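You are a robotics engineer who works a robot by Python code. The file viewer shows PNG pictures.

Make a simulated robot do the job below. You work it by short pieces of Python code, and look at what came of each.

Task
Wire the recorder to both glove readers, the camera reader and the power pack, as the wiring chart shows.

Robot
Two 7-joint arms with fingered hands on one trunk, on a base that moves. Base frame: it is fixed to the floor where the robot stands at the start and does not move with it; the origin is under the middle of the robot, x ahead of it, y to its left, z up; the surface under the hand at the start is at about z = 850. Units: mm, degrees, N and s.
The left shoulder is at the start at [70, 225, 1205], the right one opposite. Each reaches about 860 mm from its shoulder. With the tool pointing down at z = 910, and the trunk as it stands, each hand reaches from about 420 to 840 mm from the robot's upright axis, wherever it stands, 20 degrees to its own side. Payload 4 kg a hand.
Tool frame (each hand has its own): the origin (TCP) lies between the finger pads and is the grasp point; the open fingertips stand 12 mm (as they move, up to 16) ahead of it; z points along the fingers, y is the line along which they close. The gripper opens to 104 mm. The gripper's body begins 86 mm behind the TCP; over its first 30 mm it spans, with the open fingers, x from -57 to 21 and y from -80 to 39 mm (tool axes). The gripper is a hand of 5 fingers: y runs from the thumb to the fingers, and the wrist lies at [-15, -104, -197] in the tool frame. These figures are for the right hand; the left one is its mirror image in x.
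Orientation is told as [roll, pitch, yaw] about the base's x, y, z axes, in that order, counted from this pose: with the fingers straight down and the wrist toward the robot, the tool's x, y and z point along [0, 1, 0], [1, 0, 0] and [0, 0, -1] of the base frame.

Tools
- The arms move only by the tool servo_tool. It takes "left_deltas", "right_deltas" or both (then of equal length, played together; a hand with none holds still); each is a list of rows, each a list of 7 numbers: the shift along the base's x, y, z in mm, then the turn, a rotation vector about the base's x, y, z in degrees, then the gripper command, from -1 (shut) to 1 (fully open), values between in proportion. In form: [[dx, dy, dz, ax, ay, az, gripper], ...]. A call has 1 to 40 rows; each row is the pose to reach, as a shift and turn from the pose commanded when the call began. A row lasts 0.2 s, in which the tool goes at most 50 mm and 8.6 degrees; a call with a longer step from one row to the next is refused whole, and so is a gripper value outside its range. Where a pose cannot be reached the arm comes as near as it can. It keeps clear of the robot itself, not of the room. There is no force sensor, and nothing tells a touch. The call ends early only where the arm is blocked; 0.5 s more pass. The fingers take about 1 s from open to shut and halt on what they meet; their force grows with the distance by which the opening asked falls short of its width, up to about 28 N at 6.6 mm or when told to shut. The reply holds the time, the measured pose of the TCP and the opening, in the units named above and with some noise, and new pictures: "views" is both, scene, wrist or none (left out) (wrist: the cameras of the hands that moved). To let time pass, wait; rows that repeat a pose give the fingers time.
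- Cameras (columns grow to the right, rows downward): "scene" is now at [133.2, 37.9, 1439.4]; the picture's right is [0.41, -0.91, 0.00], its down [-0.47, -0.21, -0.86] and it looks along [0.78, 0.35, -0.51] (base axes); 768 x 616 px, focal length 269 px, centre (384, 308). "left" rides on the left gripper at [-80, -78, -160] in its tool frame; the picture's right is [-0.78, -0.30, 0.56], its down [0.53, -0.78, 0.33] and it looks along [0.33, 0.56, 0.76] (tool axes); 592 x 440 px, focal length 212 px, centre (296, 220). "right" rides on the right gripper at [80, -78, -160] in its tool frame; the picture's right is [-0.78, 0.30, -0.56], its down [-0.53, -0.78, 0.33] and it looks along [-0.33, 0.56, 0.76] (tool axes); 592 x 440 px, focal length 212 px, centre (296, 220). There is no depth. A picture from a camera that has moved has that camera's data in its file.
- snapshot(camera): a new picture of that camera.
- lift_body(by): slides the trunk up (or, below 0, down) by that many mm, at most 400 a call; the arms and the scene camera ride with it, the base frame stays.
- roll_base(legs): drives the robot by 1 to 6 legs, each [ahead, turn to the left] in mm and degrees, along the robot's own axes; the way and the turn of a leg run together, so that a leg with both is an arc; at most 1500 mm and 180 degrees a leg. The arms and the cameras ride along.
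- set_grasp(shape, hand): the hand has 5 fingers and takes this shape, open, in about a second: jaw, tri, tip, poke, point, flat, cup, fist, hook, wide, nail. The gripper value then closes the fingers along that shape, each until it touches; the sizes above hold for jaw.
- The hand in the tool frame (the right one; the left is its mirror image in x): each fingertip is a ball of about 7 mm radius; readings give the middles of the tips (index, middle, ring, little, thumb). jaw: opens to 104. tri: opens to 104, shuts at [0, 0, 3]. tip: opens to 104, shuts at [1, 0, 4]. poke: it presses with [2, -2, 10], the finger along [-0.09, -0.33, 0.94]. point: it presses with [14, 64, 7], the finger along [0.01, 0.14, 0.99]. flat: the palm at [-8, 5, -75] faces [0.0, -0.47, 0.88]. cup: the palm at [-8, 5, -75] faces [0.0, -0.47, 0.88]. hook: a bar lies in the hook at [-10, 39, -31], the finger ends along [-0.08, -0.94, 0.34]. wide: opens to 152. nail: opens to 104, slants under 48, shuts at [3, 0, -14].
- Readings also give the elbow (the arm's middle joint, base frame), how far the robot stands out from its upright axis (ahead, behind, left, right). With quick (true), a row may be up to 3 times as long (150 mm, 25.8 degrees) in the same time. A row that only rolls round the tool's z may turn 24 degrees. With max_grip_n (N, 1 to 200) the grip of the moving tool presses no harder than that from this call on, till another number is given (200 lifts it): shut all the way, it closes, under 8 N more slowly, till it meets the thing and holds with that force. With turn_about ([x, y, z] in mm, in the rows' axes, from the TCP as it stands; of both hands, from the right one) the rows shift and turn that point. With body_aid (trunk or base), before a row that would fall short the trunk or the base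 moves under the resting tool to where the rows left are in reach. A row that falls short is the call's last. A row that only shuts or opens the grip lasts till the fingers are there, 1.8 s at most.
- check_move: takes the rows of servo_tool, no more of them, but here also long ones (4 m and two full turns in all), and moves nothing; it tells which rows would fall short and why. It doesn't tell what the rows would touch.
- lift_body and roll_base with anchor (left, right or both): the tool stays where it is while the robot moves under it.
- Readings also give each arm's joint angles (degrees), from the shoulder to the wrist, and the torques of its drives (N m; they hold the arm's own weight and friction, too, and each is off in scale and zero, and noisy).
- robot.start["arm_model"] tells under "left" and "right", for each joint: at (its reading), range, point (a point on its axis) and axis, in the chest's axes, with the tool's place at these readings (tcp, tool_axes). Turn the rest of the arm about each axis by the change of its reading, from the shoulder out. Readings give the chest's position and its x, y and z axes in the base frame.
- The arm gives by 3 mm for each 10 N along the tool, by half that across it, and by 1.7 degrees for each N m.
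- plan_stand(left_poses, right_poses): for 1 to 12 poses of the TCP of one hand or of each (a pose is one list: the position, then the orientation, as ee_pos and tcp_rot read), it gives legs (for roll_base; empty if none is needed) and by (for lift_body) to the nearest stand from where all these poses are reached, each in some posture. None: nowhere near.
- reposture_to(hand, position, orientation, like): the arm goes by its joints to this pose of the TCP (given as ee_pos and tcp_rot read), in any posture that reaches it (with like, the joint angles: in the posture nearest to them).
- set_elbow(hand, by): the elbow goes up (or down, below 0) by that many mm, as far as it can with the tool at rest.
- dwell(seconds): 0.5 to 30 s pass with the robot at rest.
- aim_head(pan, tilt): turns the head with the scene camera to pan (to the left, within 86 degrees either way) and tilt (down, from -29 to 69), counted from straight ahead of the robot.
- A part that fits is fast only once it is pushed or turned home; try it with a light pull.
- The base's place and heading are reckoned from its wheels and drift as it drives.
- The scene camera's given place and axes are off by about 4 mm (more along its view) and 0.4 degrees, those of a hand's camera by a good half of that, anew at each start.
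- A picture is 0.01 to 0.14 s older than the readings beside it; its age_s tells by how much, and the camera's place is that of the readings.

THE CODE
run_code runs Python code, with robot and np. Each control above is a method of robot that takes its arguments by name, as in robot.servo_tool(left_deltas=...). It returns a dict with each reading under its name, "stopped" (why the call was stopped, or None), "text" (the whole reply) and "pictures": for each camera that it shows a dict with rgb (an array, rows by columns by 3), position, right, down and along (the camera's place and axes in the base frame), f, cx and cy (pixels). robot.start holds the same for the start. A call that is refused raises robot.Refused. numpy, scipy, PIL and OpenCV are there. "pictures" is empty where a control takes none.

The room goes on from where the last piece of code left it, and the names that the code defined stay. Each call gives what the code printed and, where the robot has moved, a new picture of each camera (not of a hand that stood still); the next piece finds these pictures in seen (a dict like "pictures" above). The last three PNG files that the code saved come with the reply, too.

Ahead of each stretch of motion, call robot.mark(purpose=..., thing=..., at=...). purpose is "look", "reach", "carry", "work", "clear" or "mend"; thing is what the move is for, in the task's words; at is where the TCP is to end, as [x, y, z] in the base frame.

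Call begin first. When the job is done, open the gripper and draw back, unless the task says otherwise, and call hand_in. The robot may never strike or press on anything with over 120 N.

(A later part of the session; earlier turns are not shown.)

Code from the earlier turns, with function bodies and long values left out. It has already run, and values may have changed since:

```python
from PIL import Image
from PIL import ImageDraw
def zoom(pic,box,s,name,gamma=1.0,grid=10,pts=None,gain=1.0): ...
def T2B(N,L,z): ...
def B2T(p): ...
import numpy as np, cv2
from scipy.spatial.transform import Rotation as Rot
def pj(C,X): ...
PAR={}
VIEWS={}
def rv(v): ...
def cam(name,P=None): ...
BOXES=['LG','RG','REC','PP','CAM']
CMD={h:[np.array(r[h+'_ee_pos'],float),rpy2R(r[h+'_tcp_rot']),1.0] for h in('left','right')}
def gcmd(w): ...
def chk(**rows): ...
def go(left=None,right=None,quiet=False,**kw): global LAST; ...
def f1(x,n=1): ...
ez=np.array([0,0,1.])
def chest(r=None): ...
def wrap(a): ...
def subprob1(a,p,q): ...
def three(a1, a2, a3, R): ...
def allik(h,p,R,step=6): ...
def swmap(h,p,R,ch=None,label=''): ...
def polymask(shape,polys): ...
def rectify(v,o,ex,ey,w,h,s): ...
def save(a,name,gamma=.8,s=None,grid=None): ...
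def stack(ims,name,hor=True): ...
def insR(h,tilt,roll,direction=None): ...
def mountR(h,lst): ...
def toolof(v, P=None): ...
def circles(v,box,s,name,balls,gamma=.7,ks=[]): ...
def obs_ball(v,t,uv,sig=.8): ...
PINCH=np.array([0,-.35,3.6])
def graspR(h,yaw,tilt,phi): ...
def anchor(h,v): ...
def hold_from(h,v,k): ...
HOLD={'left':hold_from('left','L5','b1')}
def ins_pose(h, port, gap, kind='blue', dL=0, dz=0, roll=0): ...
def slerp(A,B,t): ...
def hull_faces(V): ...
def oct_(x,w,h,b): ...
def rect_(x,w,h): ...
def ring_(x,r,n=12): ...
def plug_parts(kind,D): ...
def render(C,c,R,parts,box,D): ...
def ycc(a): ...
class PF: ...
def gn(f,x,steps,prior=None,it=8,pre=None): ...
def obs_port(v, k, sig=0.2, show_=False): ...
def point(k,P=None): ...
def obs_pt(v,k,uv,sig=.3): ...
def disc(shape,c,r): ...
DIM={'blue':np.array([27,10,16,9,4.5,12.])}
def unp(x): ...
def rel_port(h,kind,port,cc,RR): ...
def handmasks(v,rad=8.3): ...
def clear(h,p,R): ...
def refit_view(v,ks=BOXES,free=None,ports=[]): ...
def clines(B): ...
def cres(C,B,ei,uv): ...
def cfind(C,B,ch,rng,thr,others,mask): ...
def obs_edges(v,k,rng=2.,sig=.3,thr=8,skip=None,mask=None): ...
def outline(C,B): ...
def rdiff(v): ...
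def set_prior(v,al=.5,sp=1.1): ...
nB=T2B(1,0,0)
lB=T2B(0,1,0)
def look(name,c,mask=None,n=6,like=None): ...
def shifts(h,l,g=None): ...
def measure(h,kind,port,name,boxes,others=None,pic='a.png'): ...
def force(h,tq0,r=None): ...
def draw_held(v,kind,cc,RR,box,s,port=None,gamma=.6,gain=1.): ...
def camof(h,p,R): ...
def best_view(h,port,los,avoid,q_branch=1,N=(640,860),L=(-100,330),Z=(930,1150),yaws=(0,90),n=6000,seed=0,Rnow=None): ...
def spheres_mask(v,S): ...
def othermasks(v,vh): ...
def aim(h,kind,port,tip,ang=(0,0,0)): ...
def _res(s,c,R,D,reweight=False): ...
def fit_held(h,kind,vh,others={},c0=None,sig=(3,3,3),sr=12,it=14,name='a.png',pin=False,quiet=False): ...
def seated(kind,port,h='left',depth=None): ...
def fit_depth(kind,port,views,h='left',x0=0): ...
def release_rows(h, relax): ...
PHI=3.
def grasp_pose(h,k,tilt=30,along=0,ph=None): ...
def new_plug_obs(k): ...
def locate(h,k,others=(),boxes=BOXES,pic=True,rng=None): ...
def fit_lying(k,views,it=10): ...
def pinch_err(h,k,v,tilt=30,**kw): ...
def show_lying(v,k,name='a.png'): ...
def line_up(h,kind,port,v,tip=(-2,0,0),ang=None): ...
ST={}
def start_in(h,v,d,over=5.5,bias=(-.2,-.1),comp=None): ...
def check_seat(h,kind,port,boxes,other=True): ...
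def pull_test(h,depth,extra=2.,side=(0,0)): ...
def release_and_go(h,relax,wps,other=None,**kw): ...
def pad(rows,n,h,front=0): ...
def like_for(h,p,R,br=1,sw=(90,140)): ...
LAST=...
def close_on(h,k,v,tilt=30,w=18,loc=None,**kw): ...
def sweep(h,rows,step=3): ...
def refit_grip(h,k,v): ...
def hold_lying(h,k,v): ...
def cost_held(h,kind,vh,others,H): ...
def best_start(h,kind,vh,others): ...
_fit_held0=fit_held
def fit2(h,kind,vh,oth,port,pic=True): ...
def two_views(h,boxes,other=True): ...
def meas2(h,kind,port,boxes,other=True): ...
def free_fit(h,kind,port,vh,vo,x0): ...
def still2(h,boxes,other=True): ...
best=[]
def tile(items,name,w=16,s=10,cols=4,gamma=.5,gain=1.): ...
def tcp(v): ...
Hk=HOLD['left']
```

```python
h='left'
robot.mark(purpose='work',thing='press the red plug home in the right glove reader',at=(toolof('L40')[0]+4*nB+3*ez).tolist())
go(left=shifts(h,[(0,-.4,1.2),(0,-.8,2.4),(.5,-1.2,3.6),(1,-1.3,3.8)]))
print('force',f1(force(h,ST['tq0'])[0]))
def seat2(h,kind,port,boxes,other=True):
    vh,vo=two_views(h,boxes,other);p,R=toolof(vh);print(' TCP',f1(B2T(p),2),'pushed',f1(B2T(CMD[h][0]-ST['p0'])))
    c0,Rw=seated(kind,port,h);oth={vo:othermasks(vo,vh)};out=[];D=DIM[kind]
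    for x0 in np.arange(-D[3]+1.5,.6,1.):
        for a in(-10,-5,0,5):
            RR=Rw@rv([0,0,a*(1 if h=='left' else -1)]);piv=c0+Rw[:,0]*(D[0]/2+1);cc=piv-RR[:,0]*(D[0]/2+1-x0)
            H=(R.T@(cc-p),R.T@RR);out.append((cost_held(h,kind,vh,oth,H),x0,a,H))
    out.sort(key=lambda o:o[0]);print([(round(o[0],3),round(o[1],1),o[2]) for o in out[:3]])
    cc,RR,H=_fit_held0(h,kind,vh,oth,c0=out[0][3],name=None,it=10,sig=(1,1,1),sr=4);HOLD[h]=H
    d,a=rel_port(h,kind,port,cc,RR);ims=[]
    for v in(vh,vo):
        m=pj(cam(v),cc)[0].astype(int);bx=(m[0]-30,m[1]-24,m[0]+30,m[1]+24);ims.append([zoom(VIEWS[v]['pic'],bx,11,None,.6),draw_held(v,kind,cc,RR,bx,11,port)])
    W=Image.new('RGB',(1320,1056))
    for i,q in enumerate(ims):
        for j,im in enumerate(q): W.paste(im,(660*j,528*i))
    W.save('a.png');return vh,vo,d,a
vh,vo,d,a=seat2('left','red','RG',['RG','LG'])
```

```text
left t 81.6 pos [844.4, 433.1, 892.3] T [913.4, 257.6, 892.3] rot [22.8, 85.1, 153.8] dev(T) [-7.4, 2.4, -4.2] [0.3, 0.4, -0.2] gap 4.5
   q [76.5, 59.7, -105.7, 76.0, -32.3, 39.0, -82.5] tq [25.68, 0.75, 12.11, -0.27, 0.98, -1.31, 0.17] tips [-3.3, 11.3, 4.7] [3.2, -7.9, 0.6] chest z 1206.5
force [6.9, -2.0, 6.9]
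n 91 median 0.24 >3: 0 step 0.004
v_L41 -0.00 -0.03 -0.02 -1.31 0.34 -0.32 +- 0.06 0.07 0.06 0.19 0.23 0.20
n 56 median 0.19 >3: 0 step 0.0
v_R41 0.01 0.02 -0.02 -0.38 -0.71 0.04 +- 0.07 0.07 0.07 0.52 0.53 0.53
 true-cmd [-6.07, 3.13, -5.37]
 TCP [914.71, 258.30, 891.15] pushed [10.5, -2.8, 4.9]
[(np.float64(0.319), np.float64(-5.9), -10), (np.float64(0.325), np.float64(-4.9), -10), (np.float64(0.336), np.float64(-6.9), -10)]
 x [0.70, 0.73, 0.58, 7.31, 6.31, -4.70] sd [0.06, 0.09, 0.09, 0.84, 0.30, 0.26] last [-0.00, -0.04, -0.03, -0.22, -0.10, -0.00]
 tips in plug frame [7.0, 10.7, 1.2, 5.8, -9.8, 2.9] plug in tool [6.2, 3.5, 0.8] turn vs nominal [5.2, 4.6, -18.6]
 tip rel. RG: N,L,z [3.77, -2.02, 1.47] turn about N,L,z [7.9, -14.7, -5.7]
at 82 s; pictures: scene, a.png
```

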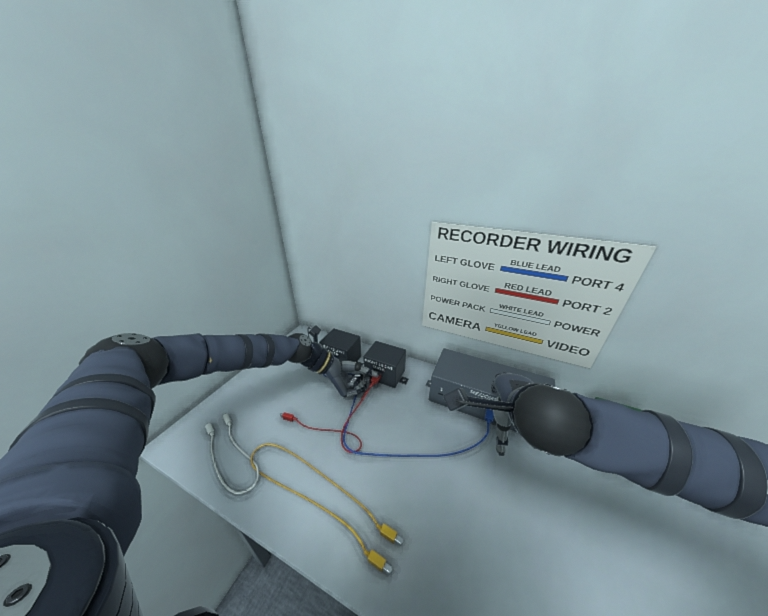

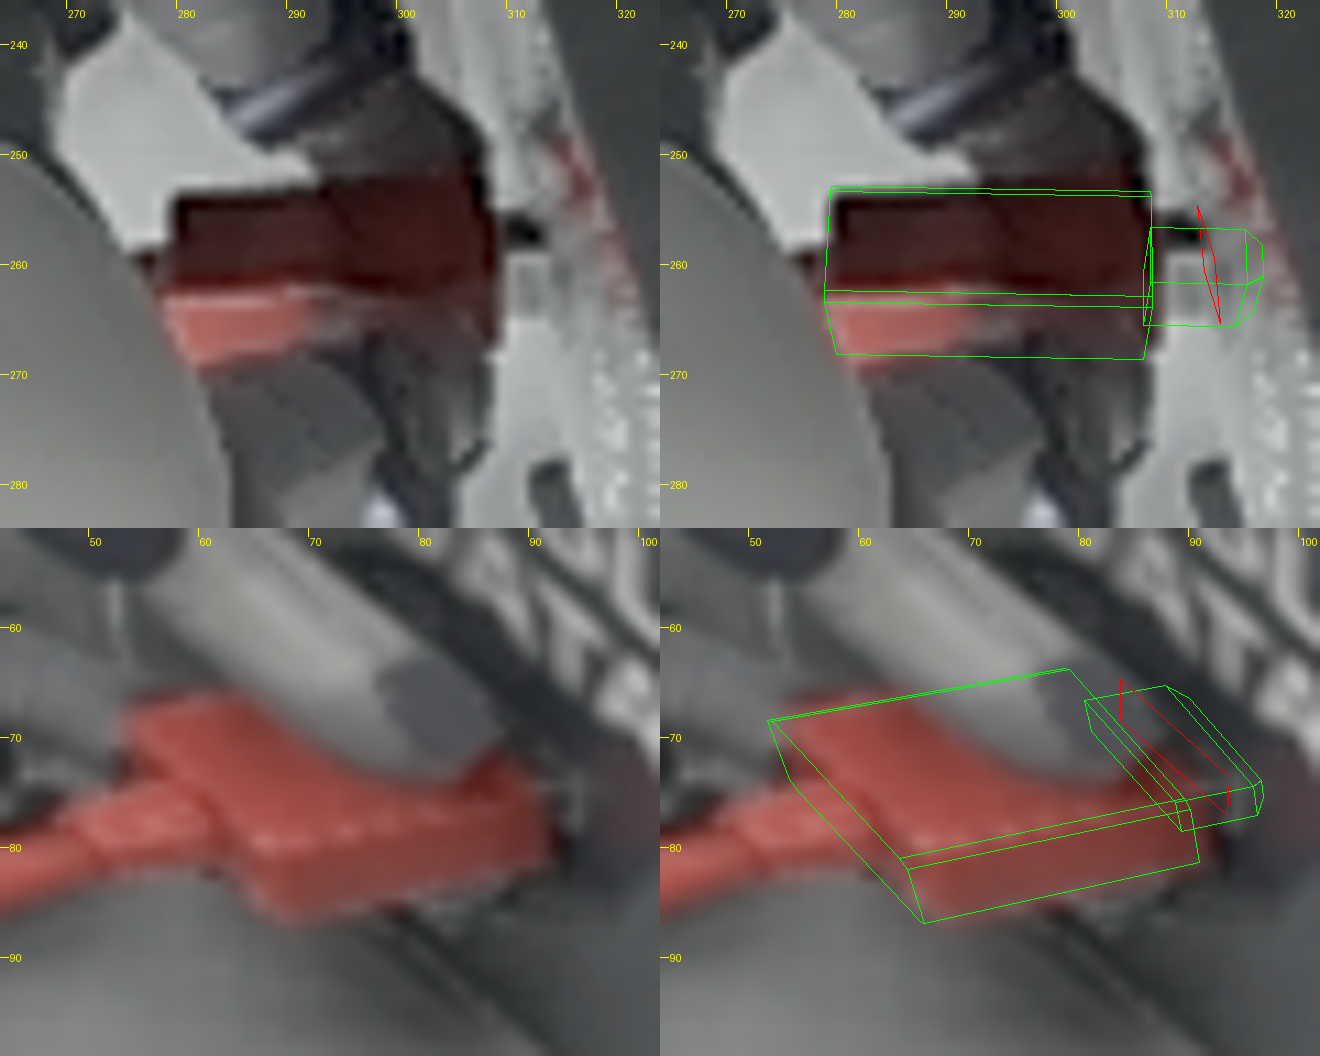

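```python
h='left'
p,R=toolof(vh)
pin=point('RG')-nB*(4.6+13.25+6.0)+lB*0.6+ez*0.0
Rt=CMD[h][1];pt=pin-Rt@PINCH
print('target',f1(B2T(pt),2),'now',f1(B2T(p),2));clear(h,pt,Rt)
d0=B2T(p-CMD[h][0])+np.array([-1.2,0,-.8]);g=gcmd(19);dt=B2T(pt-CMD[h][0])
rows=shifts(h,[d0*.5,d0],-1)+shifts(h,[d0,d0*.6+dt*.4-[0,0,.6],dt-[0,0,1.],dt],g)
print(np.round(rows,1))
robot.mark(purpose='mend',thing='red plug, canted in the right glove reader: grip it farther back',at=pt.tolist())
go(left=rows,max_grip_n=22)
vh,vo,d,a=seat2('left','red','RG',['RG','LG'])
```

```text
target [901.88, 257.93, 891.80] now [914.71, 258.30, 891.15]
 knuckles over table [4.6, 5.1, 10.8, 19.9, 8.0, 11.5, 11.4, 22.5, 24.6] camera [896.9, 432.7, 978.5]
[[ -3.9   0.8  -3.1   0.    0.    0.   -1. ]
 [ -7.7   1.6  -6.2   0.    0.    0.   -1. ]
 [ -7.7   1.6  -6.2   0.    0.    0.   -0.6]
 [-12.3   0.6  -6.2   0.    0.    0.   -0.6]
 [-19.1  -1.   -5.7   0.    0.    0.   -0.6]
 [-19.1  -1.   -4.7   0.    0.    0.   -0.6]]
left t 83.8 pos [831.9, 429.6, 892.5] T [900.4, 256.6, 892.5] rot [19.1, 85.7, 150.2] dev(T) [-1.4, -1.3, 0.7] [0.1, -0.2, -0.1] gap 18.1
   q [75.9, 62.2, -105.6, 79.7, -32.9, 37.1, -82.8] tq [17.03, 2.9, 7.0, -0.04, 0.18, 0.04, 0.12] tips [0.4, 17.1, 3.6] [-0.2, -16.5, 3.5] chest z 1206.1
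n 108 median 0.17 >3: 0 step 0.005
v_L42 0.04 0.00 -0.03 -1.18 -0.35 -0.53 +- 0.05 0.06 0.05 0.20 0.22 0.20
n 51 median 0.25 >3: 0 step 0.021
v_R42 0.01 0.05 0.02 -0.67 -0.32 -0.30 +- 0.07 0.07 0.07 0.52 0.53 0.52
 true-cmd [0.11, -0.36, -1.03]
 TCP [901.98, 257.57, 890.77] pushed [-8.4, -0.0, 0.2]
[(np.float64(0.233), np.float64(-3.9), -5), (np.float64(0.236), np.float64(-4.9), -5), (np.float64(0.263), np.float64(-5.9), -5)]
 x [-0.19, 0.00, -0.36, 0.05, 0.20, 0.99] sd [0.04, 0.04, 0.05, 0.42, 0.27, 0.18] last [0.01, 0.01, -0.01, -0.00, -0.00, 0.05]
 tips in plug frame [-8.9, 16.2, 1.2, -4.3, -17.0, -0.0] plug in tool [-5.3, -0.2, 7.4] turn vs nominal [-2.7, -0.2, -7.2]
 tip rel. RG: N,L,z [5.32, -0.44, -0.02] turn about N,L,z [0.1, -4.0, -0.2]
at 84 s; pictures: scene, left, a.png
```

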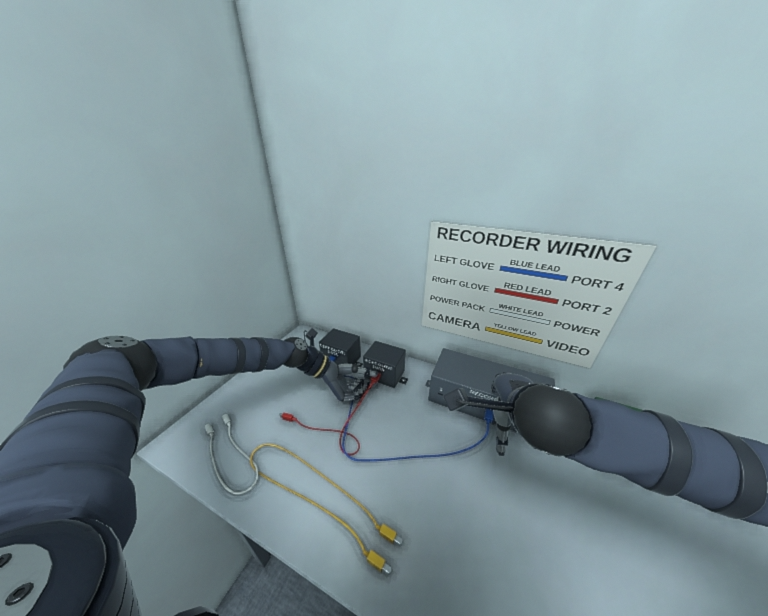

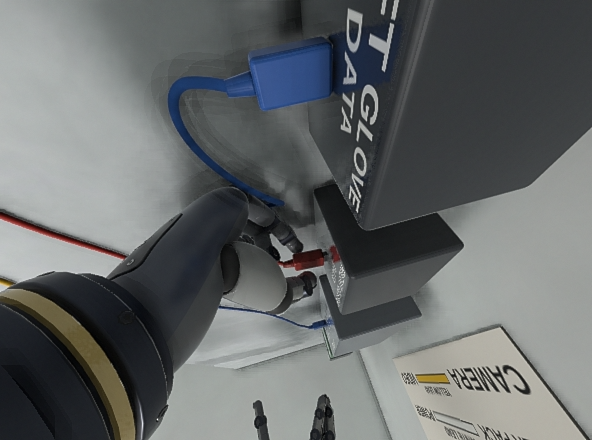

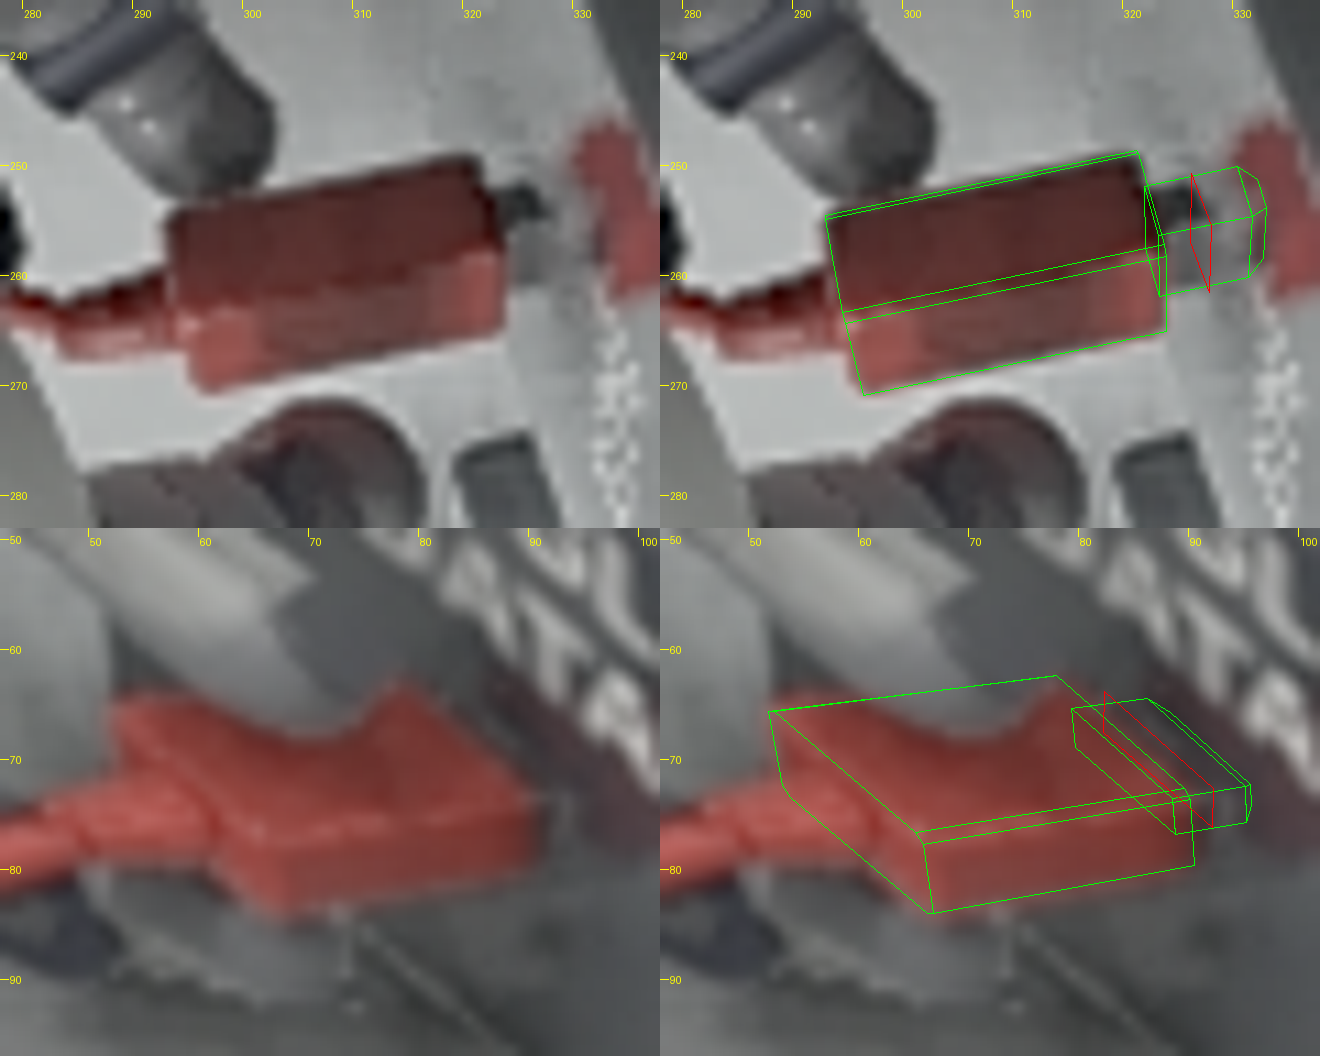

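```python
h='left';anchor(h,vh)
ST.update(tq0=np.array(LAST[h+'_joint torques']),p0=CMD[h][0]+T2B(0,0,1.6),cl=-.3,cz=.3)
robot.mark(purpose='work',thing='press the red plug home in the right glove reader',at=(CMD[h][0]+4*nB+1.3*ez).tolist())
rows=shifts(h,[(0,0,0)],-1)+shifts(h,[(0,0,1.6)]+[(o,-.3*max(o-1,0),1.6+.3*o) for o in(1.5,3.5,5.5,7.5,9.5,11)],-1)
go(left=rows,max_grip_n=22)
print('force',f1(force(h,ST['tq0'])[0]))
vh,vo,d,a=seat2('left','red','RG',['RG','LG'])
```

```text
anchor shift [0.11, -0.36, -1.03] [0.13, -0.30, -0.09]
left t 86.3 pos [837.9, 429.3, 893.8] T [906.3, 255.1, 893.8] rot [21.9, 85.3, 152.8] dev(T) [-6.7, 0.5, -1.9] [0.1, 0.5, -0.2] gap 4.1
   q [77.9, 60.8, -107.9, 78.1, -31.3, 37.8, -83.1] tq [24.99, 0.7, 12.35, -1.47, 0.92, -1.43, 0.25] tips [-1.0, 10.3, 5.5] [0.5, -9.3, 1.7] chest z 1207.2
force [7.7, -0.9, 6.1]
n 107 median 0.17 >3: 0 step 0.002
v_L43 -0.01 -0.02 0.01 -0.91 -0.57 1.03 +- 0.06 0.06 0.05 0.19 0.22 0.20
n 55 median 0.29 >3: 0 step 0.002
v_R43 0.00 0.06 0.03 0.01 0.08 -0.79 +- 0.07 0.07 0.07 0.51 0.53 0.52
 true-cmd [-5.86, 1.87, -2.55]
 TCP [907.13, 256.44, 893.12] pushed [11.0, -3.0, 3.3]
[(np.float64(0.265), np.float64(0.1), 0), (np.float64(0.28), np.float64(-0.9), 0), (np.float64(0.307), np.float64(0.1), -5)]
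 x [-0.10, -0.09, -0.54, -1.89, -2.43, -1.72] sd [0.06, 0.05, 0.06, 0.59, 0.29, 0.21] last [-0.02, 0.00, -0.02, 0.15, -0.02, -0.02]
 tips in plug frame [-4.5, 9.5, -0.5, -5.8, -10.5, 0.5] plug in tool [-4.9, 0.5, 6.0] turn vs nominal [-4.8, -2.9, -5.3]
 tip rel. RG: N,L,z [9.37, 0.42, 0.76] turn about N,L,z [-1.9, -1.7, 2.4]
at 86 s; pictures: scene, left, a.png
```

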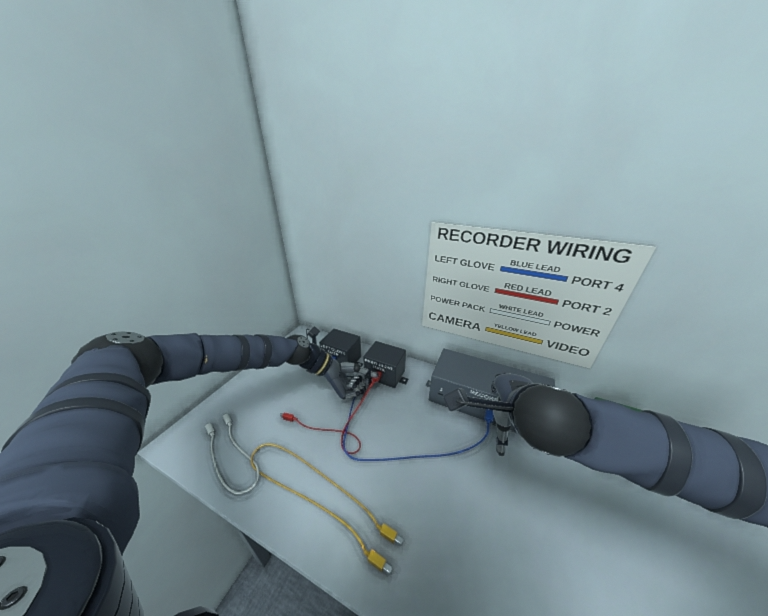

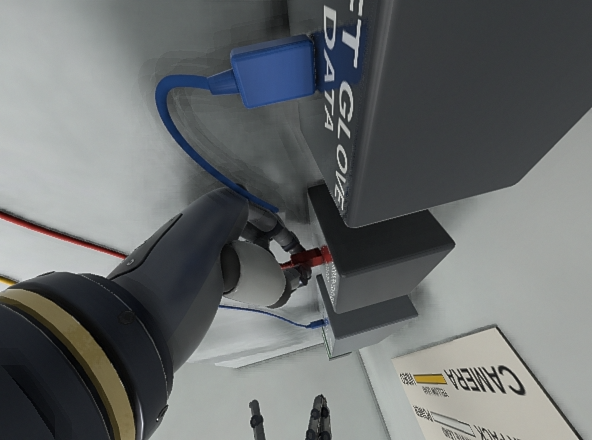

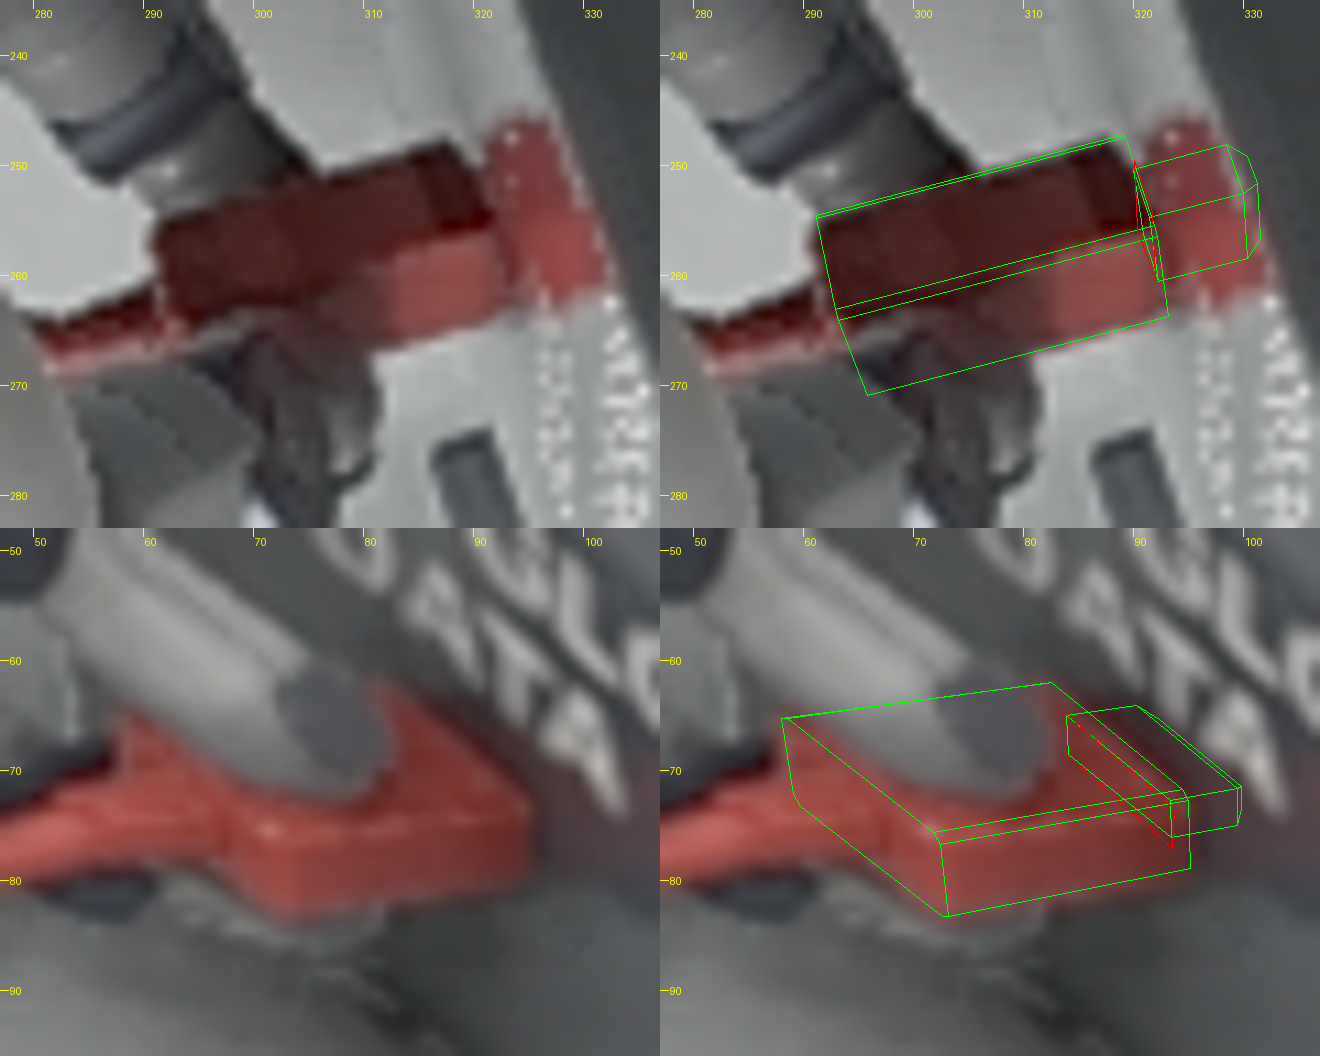

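```python
h='left'
robot.mark(purpose='work',thing='press the red plug home in the right glove reader',at=(toolof(vh)[0]+.5*nB).tolist())
go(left=shifts(h,[(2,-.2,0),(4,-.4,0)]))
print('force',f1(force(h,ST['tq0'])[0]))
vh=check_seat(h,'red','RG',['RG','LG'])
c,Rw=seated('blue','LG','left')
ims=[]
for v in('L42','L43','L37',vh):
    u=pj(cam(v),point('LG'))[0].astype(int);bx=(u[0]-55,u[1]-45,u[0]+35,u[1]+45)
    ims.append(draw_held(v,'blue',c,Rw,bx,6,'LG'))
    ims.append(zoom(VIEWS[v]['pic'],bx,6,None,.6))
W=Image.new('RGB',(540*4,540*2))
for i,im in enumerate(ims): W.paste(im,(540*(i//2),540*(i%2)))
W.save('b.png');print(PAR['prot'])
```

```text
left t 86.8 pos [839.6, 431.4, 894.1] T [908.3, 256.8, 894.1] rot [22.7, 85.2, 153.5] dev(T) [-8.7, 2.7, -1.6] [0.1, 0.7, -0.3] gap 4.1
   q [77.8, 60.4, -107.7, 77.5, -31.3, 38.2, -83.1] tq [27.39, 0.03, 13.49, -1.62, 1.08, -1.87, 0.31] tips [-1.5, 10.7, 4.1] [2.5, -9.4, 2.0] chest z 1207.7
force [10.2, -1.5, 7.2]
n 101 median 0.21 >3: 0 step 0.001
v_L44 0.06 0.03 0.06 -0.02 0.46 -1.39 +- 0.06 0.06 0.05 0.19 0.22 0.20
n 54 median 0.24 >3: 0 step 0.003
v_R44 -0.01 0.03 -0.00 -0.24 -1.20 -1.55 +- 0.07 0.07 0.07 0.51 0.53 0.52
 true-cmd [-8.97, 2.83, -2.52] force [10.2, -1.5, 7.2] pushed [15.0, -3.4, 3.3]
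 RG: body front from the face -0.21 +-0.10 [0.2, -0.8, -1.8, -1.8, 1.6]
[0.3]
at 87 s; pictures: scene, a.png
```

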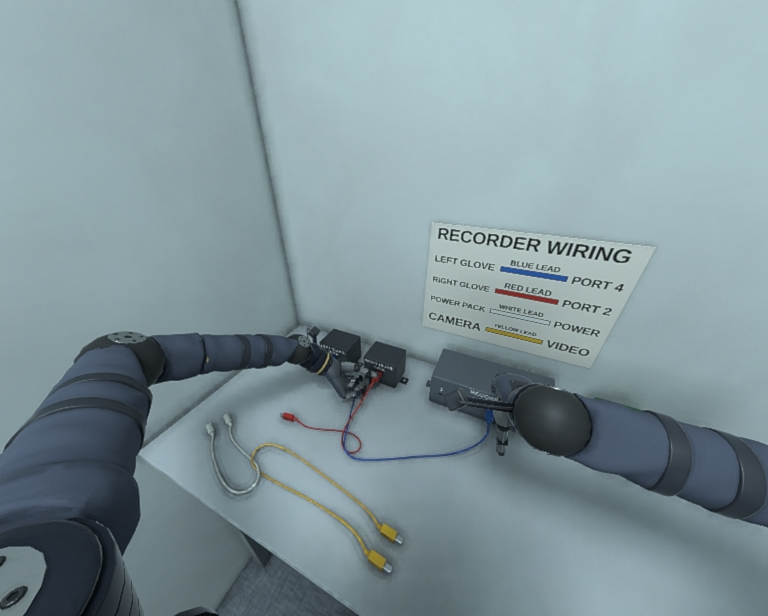

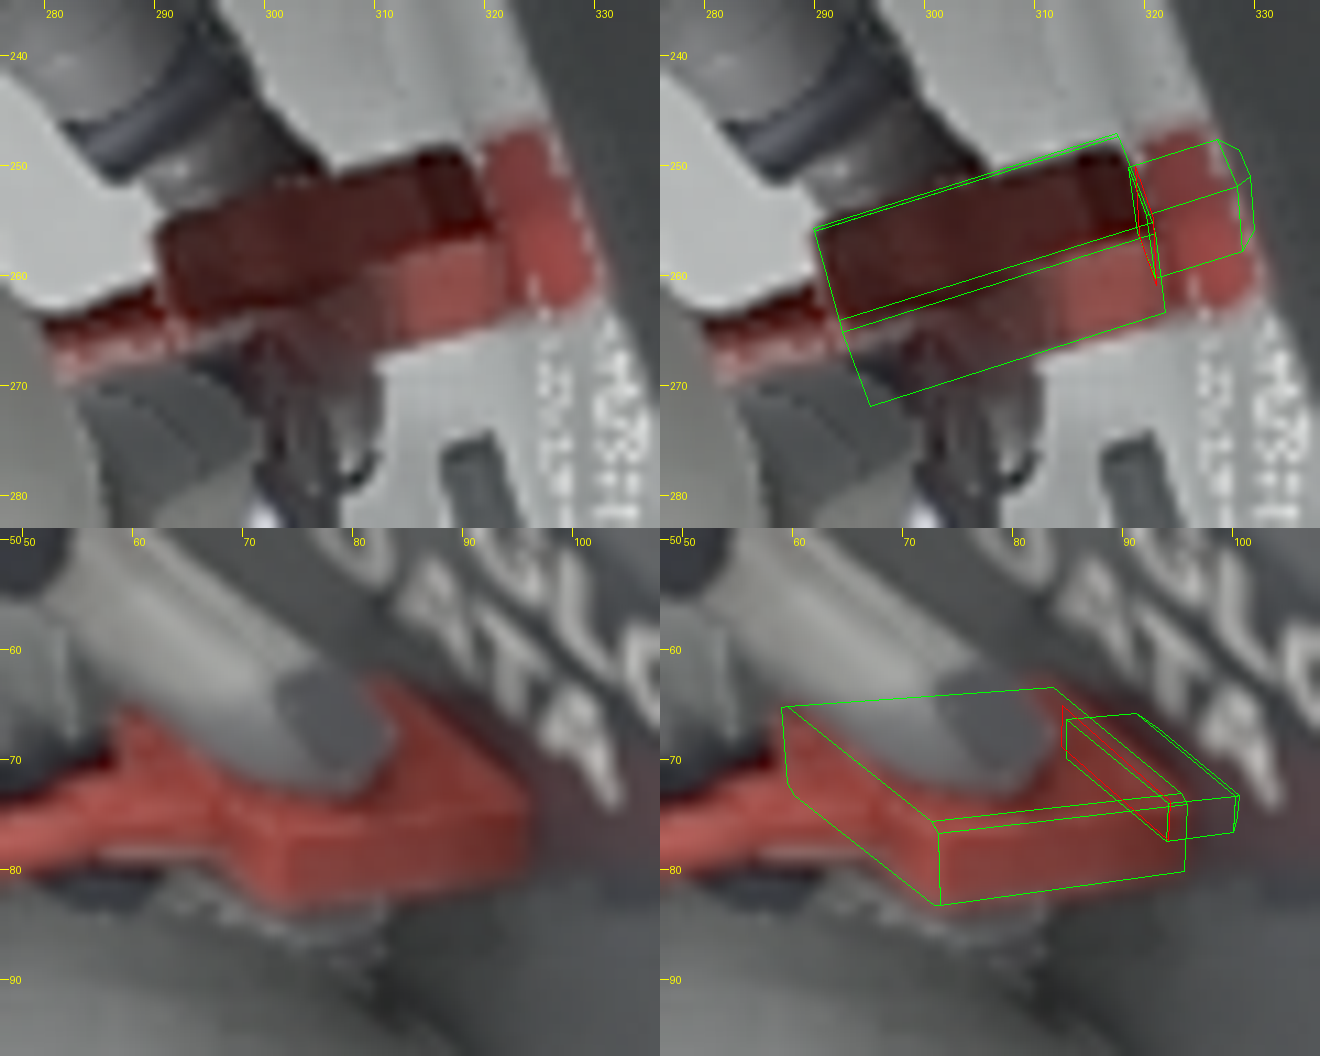

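View b.png

```text
The path b.png is not an absolute path, it should start with `/`. Maybe you meant /b.png?
```

```python
import os;print(os.getcwd());Image.open('b.png').save('a.png')
```

```text
/workdir/runs/start0
at 87 s; pictures: none, as the robot has not moved
```

View /workdir/runs/start0/b.png

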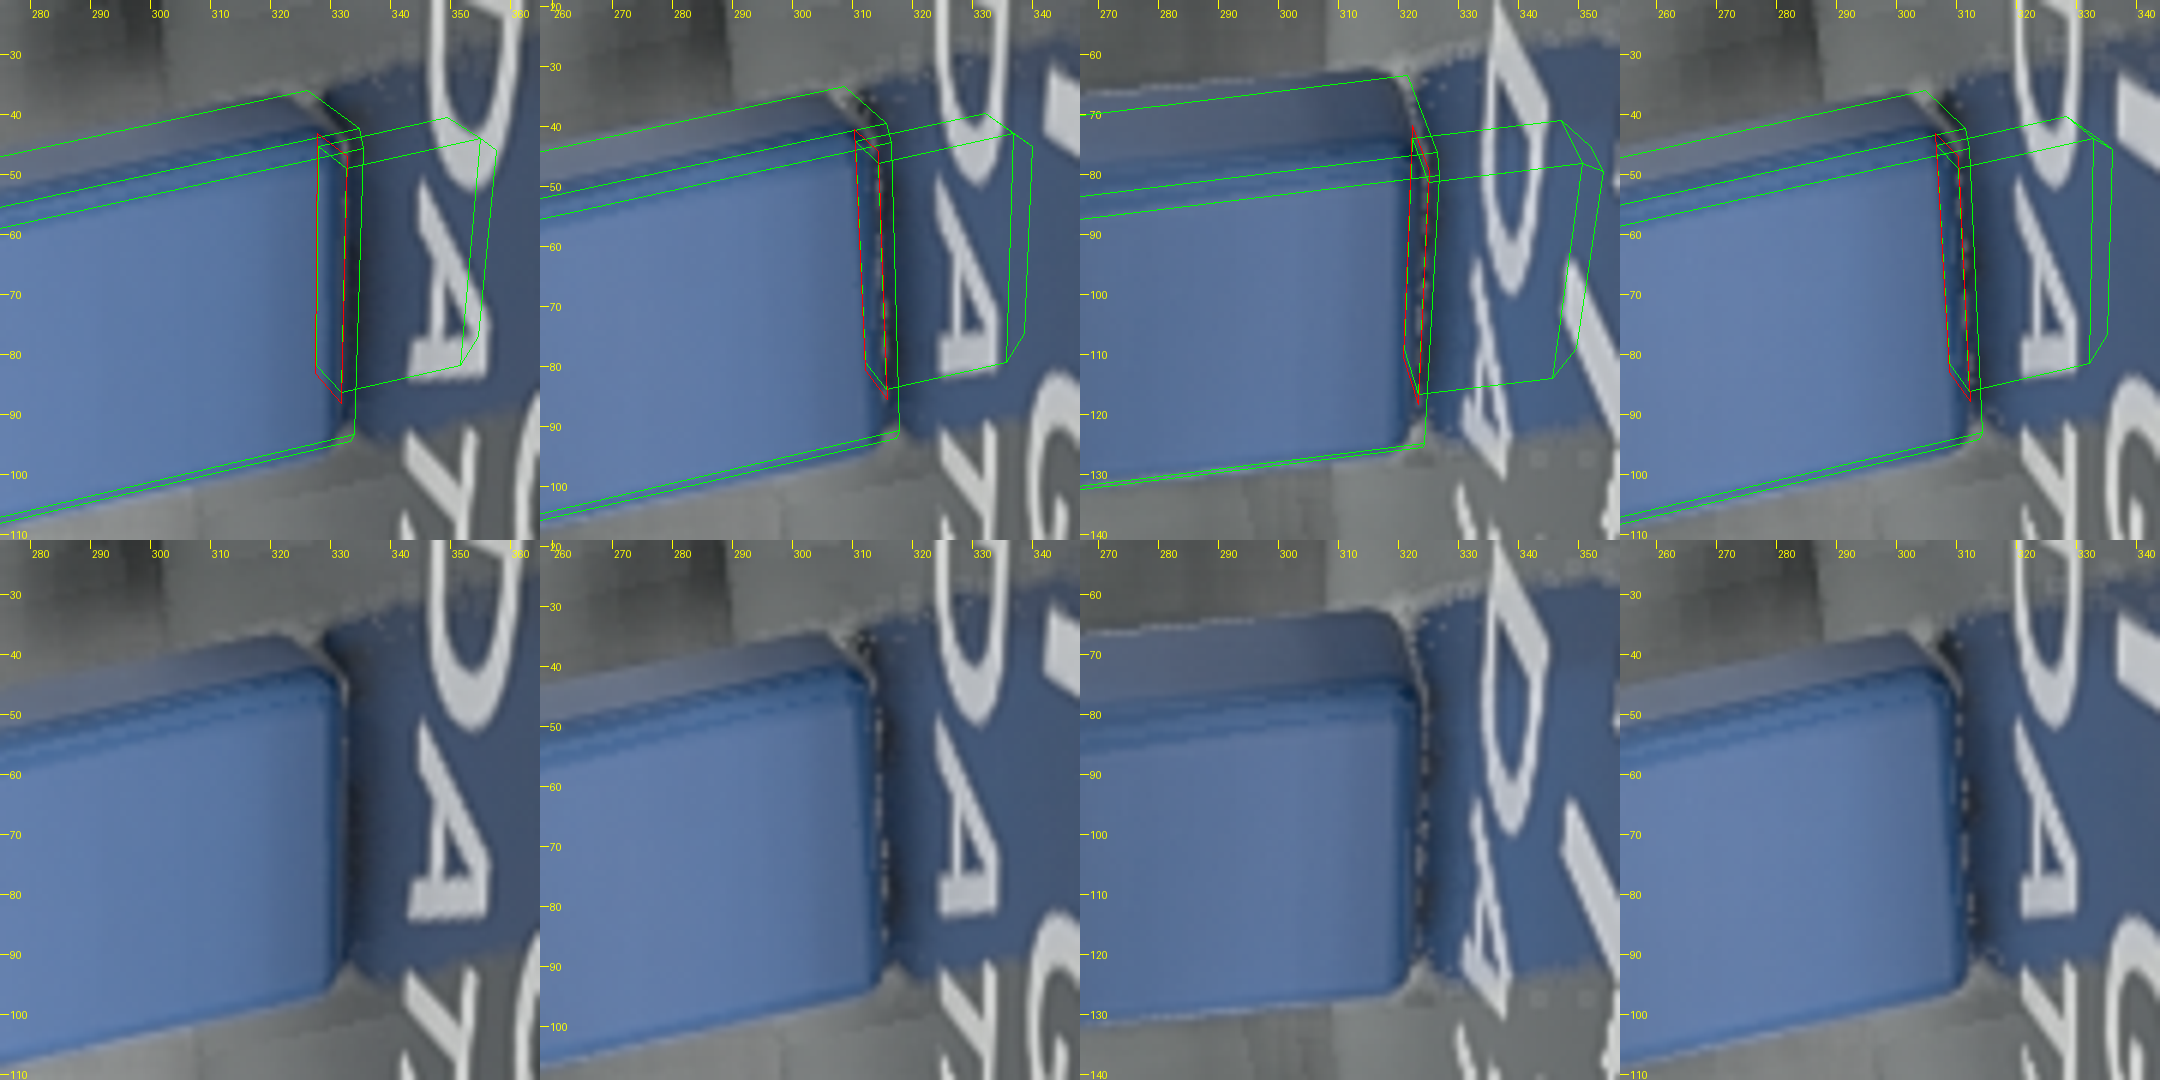

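```python
h='left'
pull_test(h,4.6,extra=0,side=(0,0))
vh=check_seat(h,'red','RG',['RG','LG'])
```

```text
left t 88.0 pos [836.7, 430.2, 893.6] T [905.3, 256.2, 893.6] rot [18.9, 85.7, 150.1] dev(T) [1.7, -1.3, 1.2] [0.0, 0.1, 0.1] gap 3.3
   q [77.3, 61.7, -107.3, 79.2, -31.5, 37.0, -83.4] tq [17.66, 2.77, 6.5, 0.51, 0.2, 0.35, -0.02] tips [-0.9, 10.0, 5.2] [-0.1, -8.7, 1.5] chest z 1205.8
n 109 median 0.22 >3: 0 step 0.001
v_L45 -0.02 0.02 0.04 -1.32 0.48 -0.42 +- 0.05 0.06 0.05 0.19 0.22 0.20
n 53 median 0.19 >3: 0 step 0.0
v_R45 0.00 0.03 -0.01 0.84 -0.12 0.26 +- 0.07 0.07 0.07 0.52 0.53 0.53
 true-cmd [2.33, -0.44, 0.22] force [-1.8, -0.2, 1.0] pushed [1.6, -0.0, 0.0]
 RG: body front from the face -0.19 +-0.09 [0.1, -0.4, -2.5, 0.1, 1.6]
at 88 s; pictures: scene, left, a.png
```

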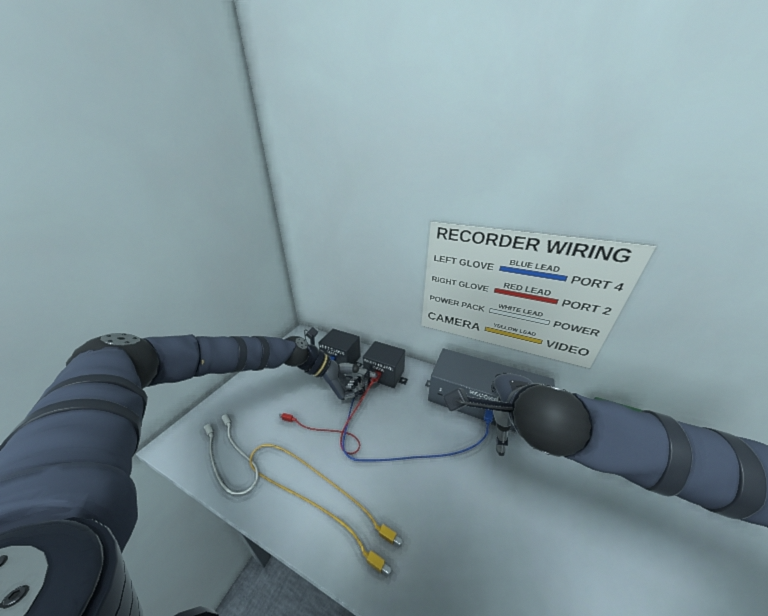

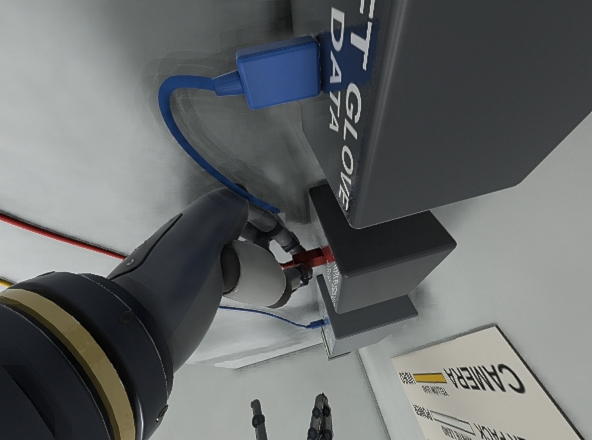

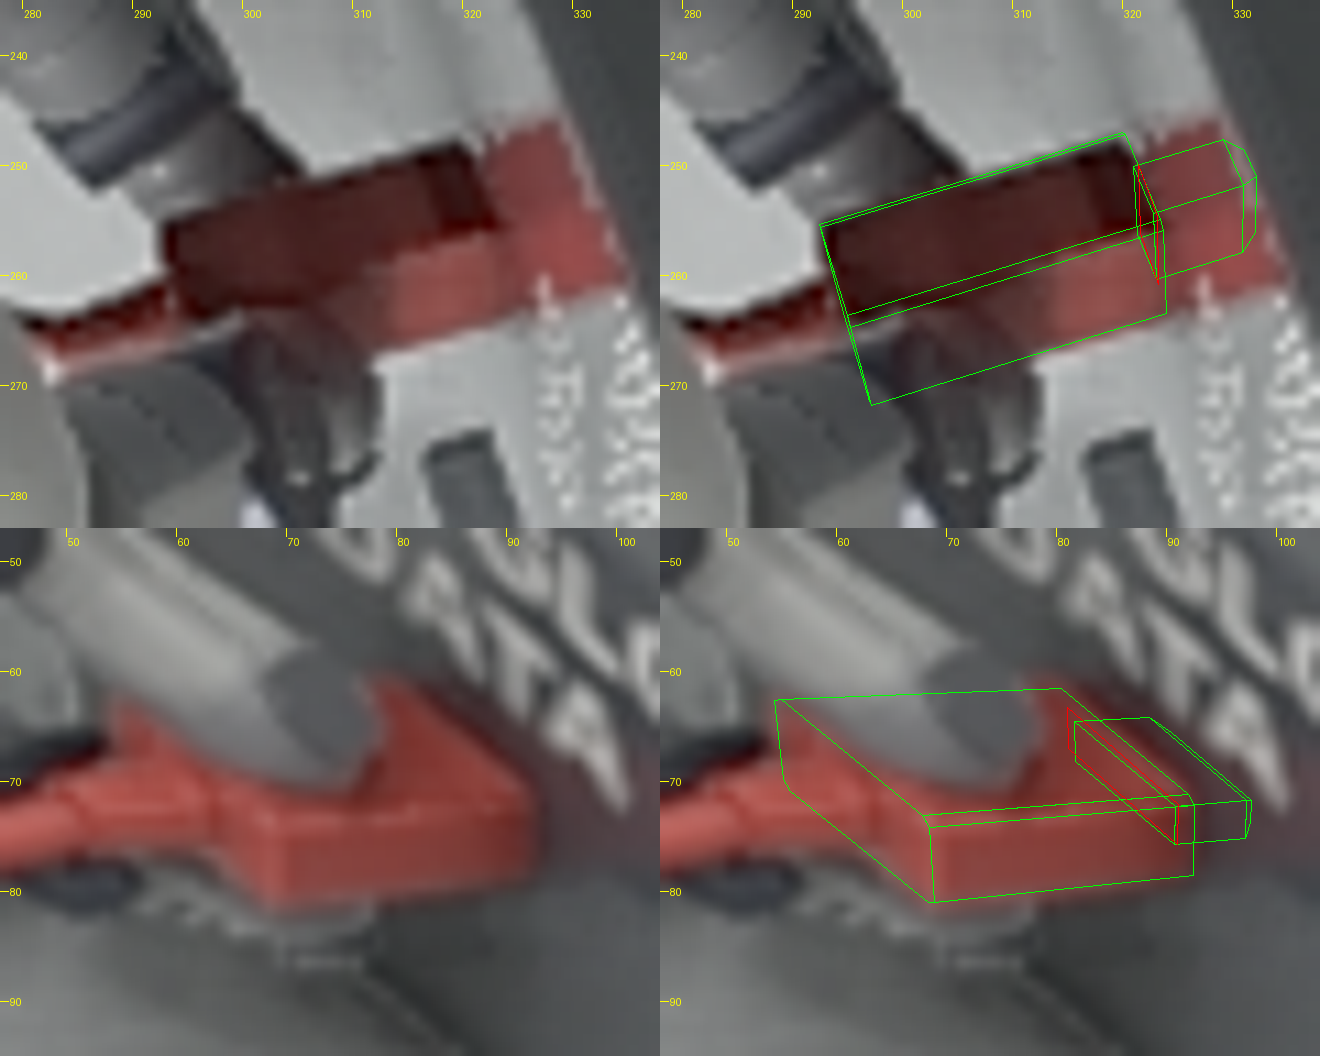

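```python
look('S46','scene');refit_view('S46',BOXES)
old=PAR['p_r1'].copy();print(f1(B2T(np.r_[old[:2],850])),old[2])
Z=np.zeros((616,768),bool)
c,Rp=fit_lying('r1',{'S46':(Z,Z)})
u=pj(cam('S46'),c)[0].astype(int);b=(u[0]-20,u[1]-16,u[0]+20,u[1]+16)
stack([draw_held('S46','red',c,Rp,b,16),zoom(VIEWS['S46']['pic'],b,16,None,.6)],'a.png')
zoom(VIEWS['S46']['pic'],(180,320,540,600),3.5,'b.png',.8,grid=20)
pg,Rg=grasp_pose('left','r1',30,along=-4)
swmap('left',pg,Rg,label='r1 grasp');print(f1(B2T(pg)))
```

```text
n 129 median 0.21 >3: 4 step 0.023
v_S46 0.06 0.03 -0.01 0.41 -0.34 -0.46 +- 0.03 0.04 0.03 0.43 0.50 0.43
[726.0, 407.8, 850.0] 102.00065928549463
r1 T [727.51, 406.81, 857.84] yaw 110.6 moved [1.70, -0.69, 8.60] sd [0.14, 0.24, 0.59]
r1 grasp | q6+ [[-54, -54], [108, 132]] best 14@126 q[93, 41, -133, 75, -71, 100, 45] | q6- [[-54, -54], [108, 132]] best 14@126 q[93, 41, -133, 75, 109, -100, -135]
[728.3, 401.1, 861.6]
at 88 s; pictures: a.png, b.png
```

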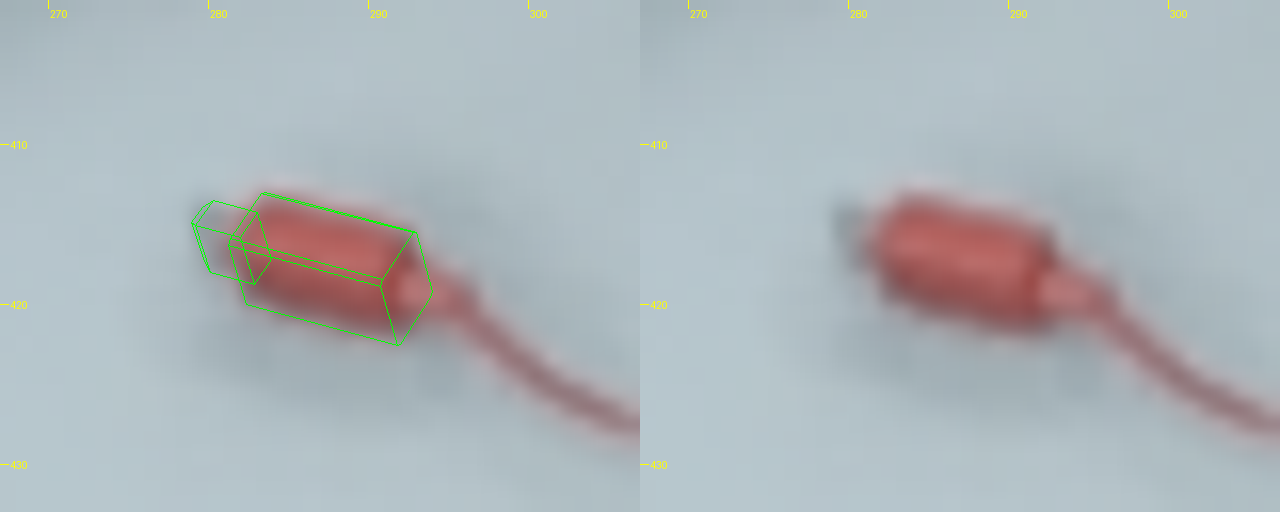

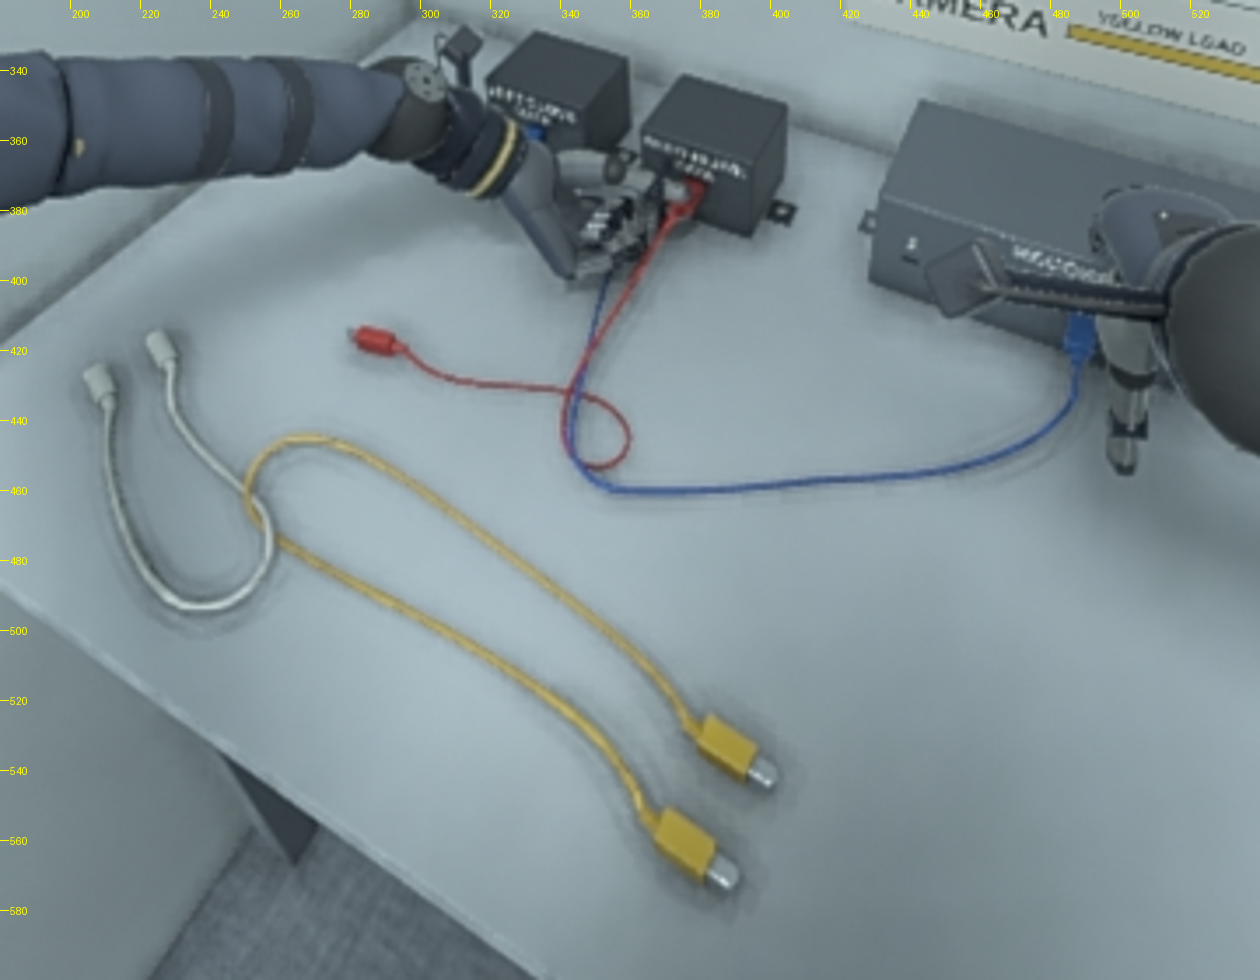

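```python
h='left'
pg,Rg=grasp_pose('left','r1',30,along=-4)
Rn=CMD[h][1]
wps=[(T2B(858,312,935),slerp(Rn,Rg,.12),gcmd(22)),(T2B(790,370,955),slerp(Rn,Rg,.6),None),(pg+60*ez,Rg,gcmd(24))]
rows=release_and_go(h,(2.3,-.4,0.2),wps)
print(len(rows));sweep(h,rows,2);r=chk(left=rows)
```

```text
25
[906, 257, 893] wrist [801, 415, 1010] cam [901, 432, 980] low 5
[906, 257, 894] wrist [801, 415, 1012] cam [901, 432, 981] low 7
[897, 272, 895] wrist [793, 430, 1012] cam [892, 447, 982] low 7
[886, 287, 907] wrist [781, 440, 1030] cam [879, 459, 998] low 20
[858, 312, 935] wrist [753, 435, 1088] cam [843, 471, 1046] low 54
[838, 330, 944] wrist [742, 415, 1126] cam [818, 470, 1078] low 71
[822, 345, 950] wrist [746, 391, 1155] cam [805, 462, 1105] low 84
[807, 358, 954] wrist [759, 365, 1172] cam [799, 450, 1125] low 90
[792, 369, 955] wrist [779, 341, 1176] cam [798, 437, 1138] low 93
[774, 379, 952] wrist [801, 323, 1166] cam [800, 425, 1140] low 93
[756, 389, 943] wrist [824, 311, 1141] cam [806, 414, 1130] low 87
[738, 397, 930] wrist [847, 308, 1102] cam [812, 407, 1110] low 76
[728, 401, 922] wrist [857, 309, 1079] cam [816, 404, 1096] low 69
every row is in reach
left fingertips at the last pose, as now bent (base frame): [[623.0, 536.0, 920.0], [652.0, 505.0, 969.0], [659.0, 488.0, 967.0], [665.0, 477.0, 965.0], [642.0, 541.0, 921.0]]
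at 88 s; pictures: scene
```

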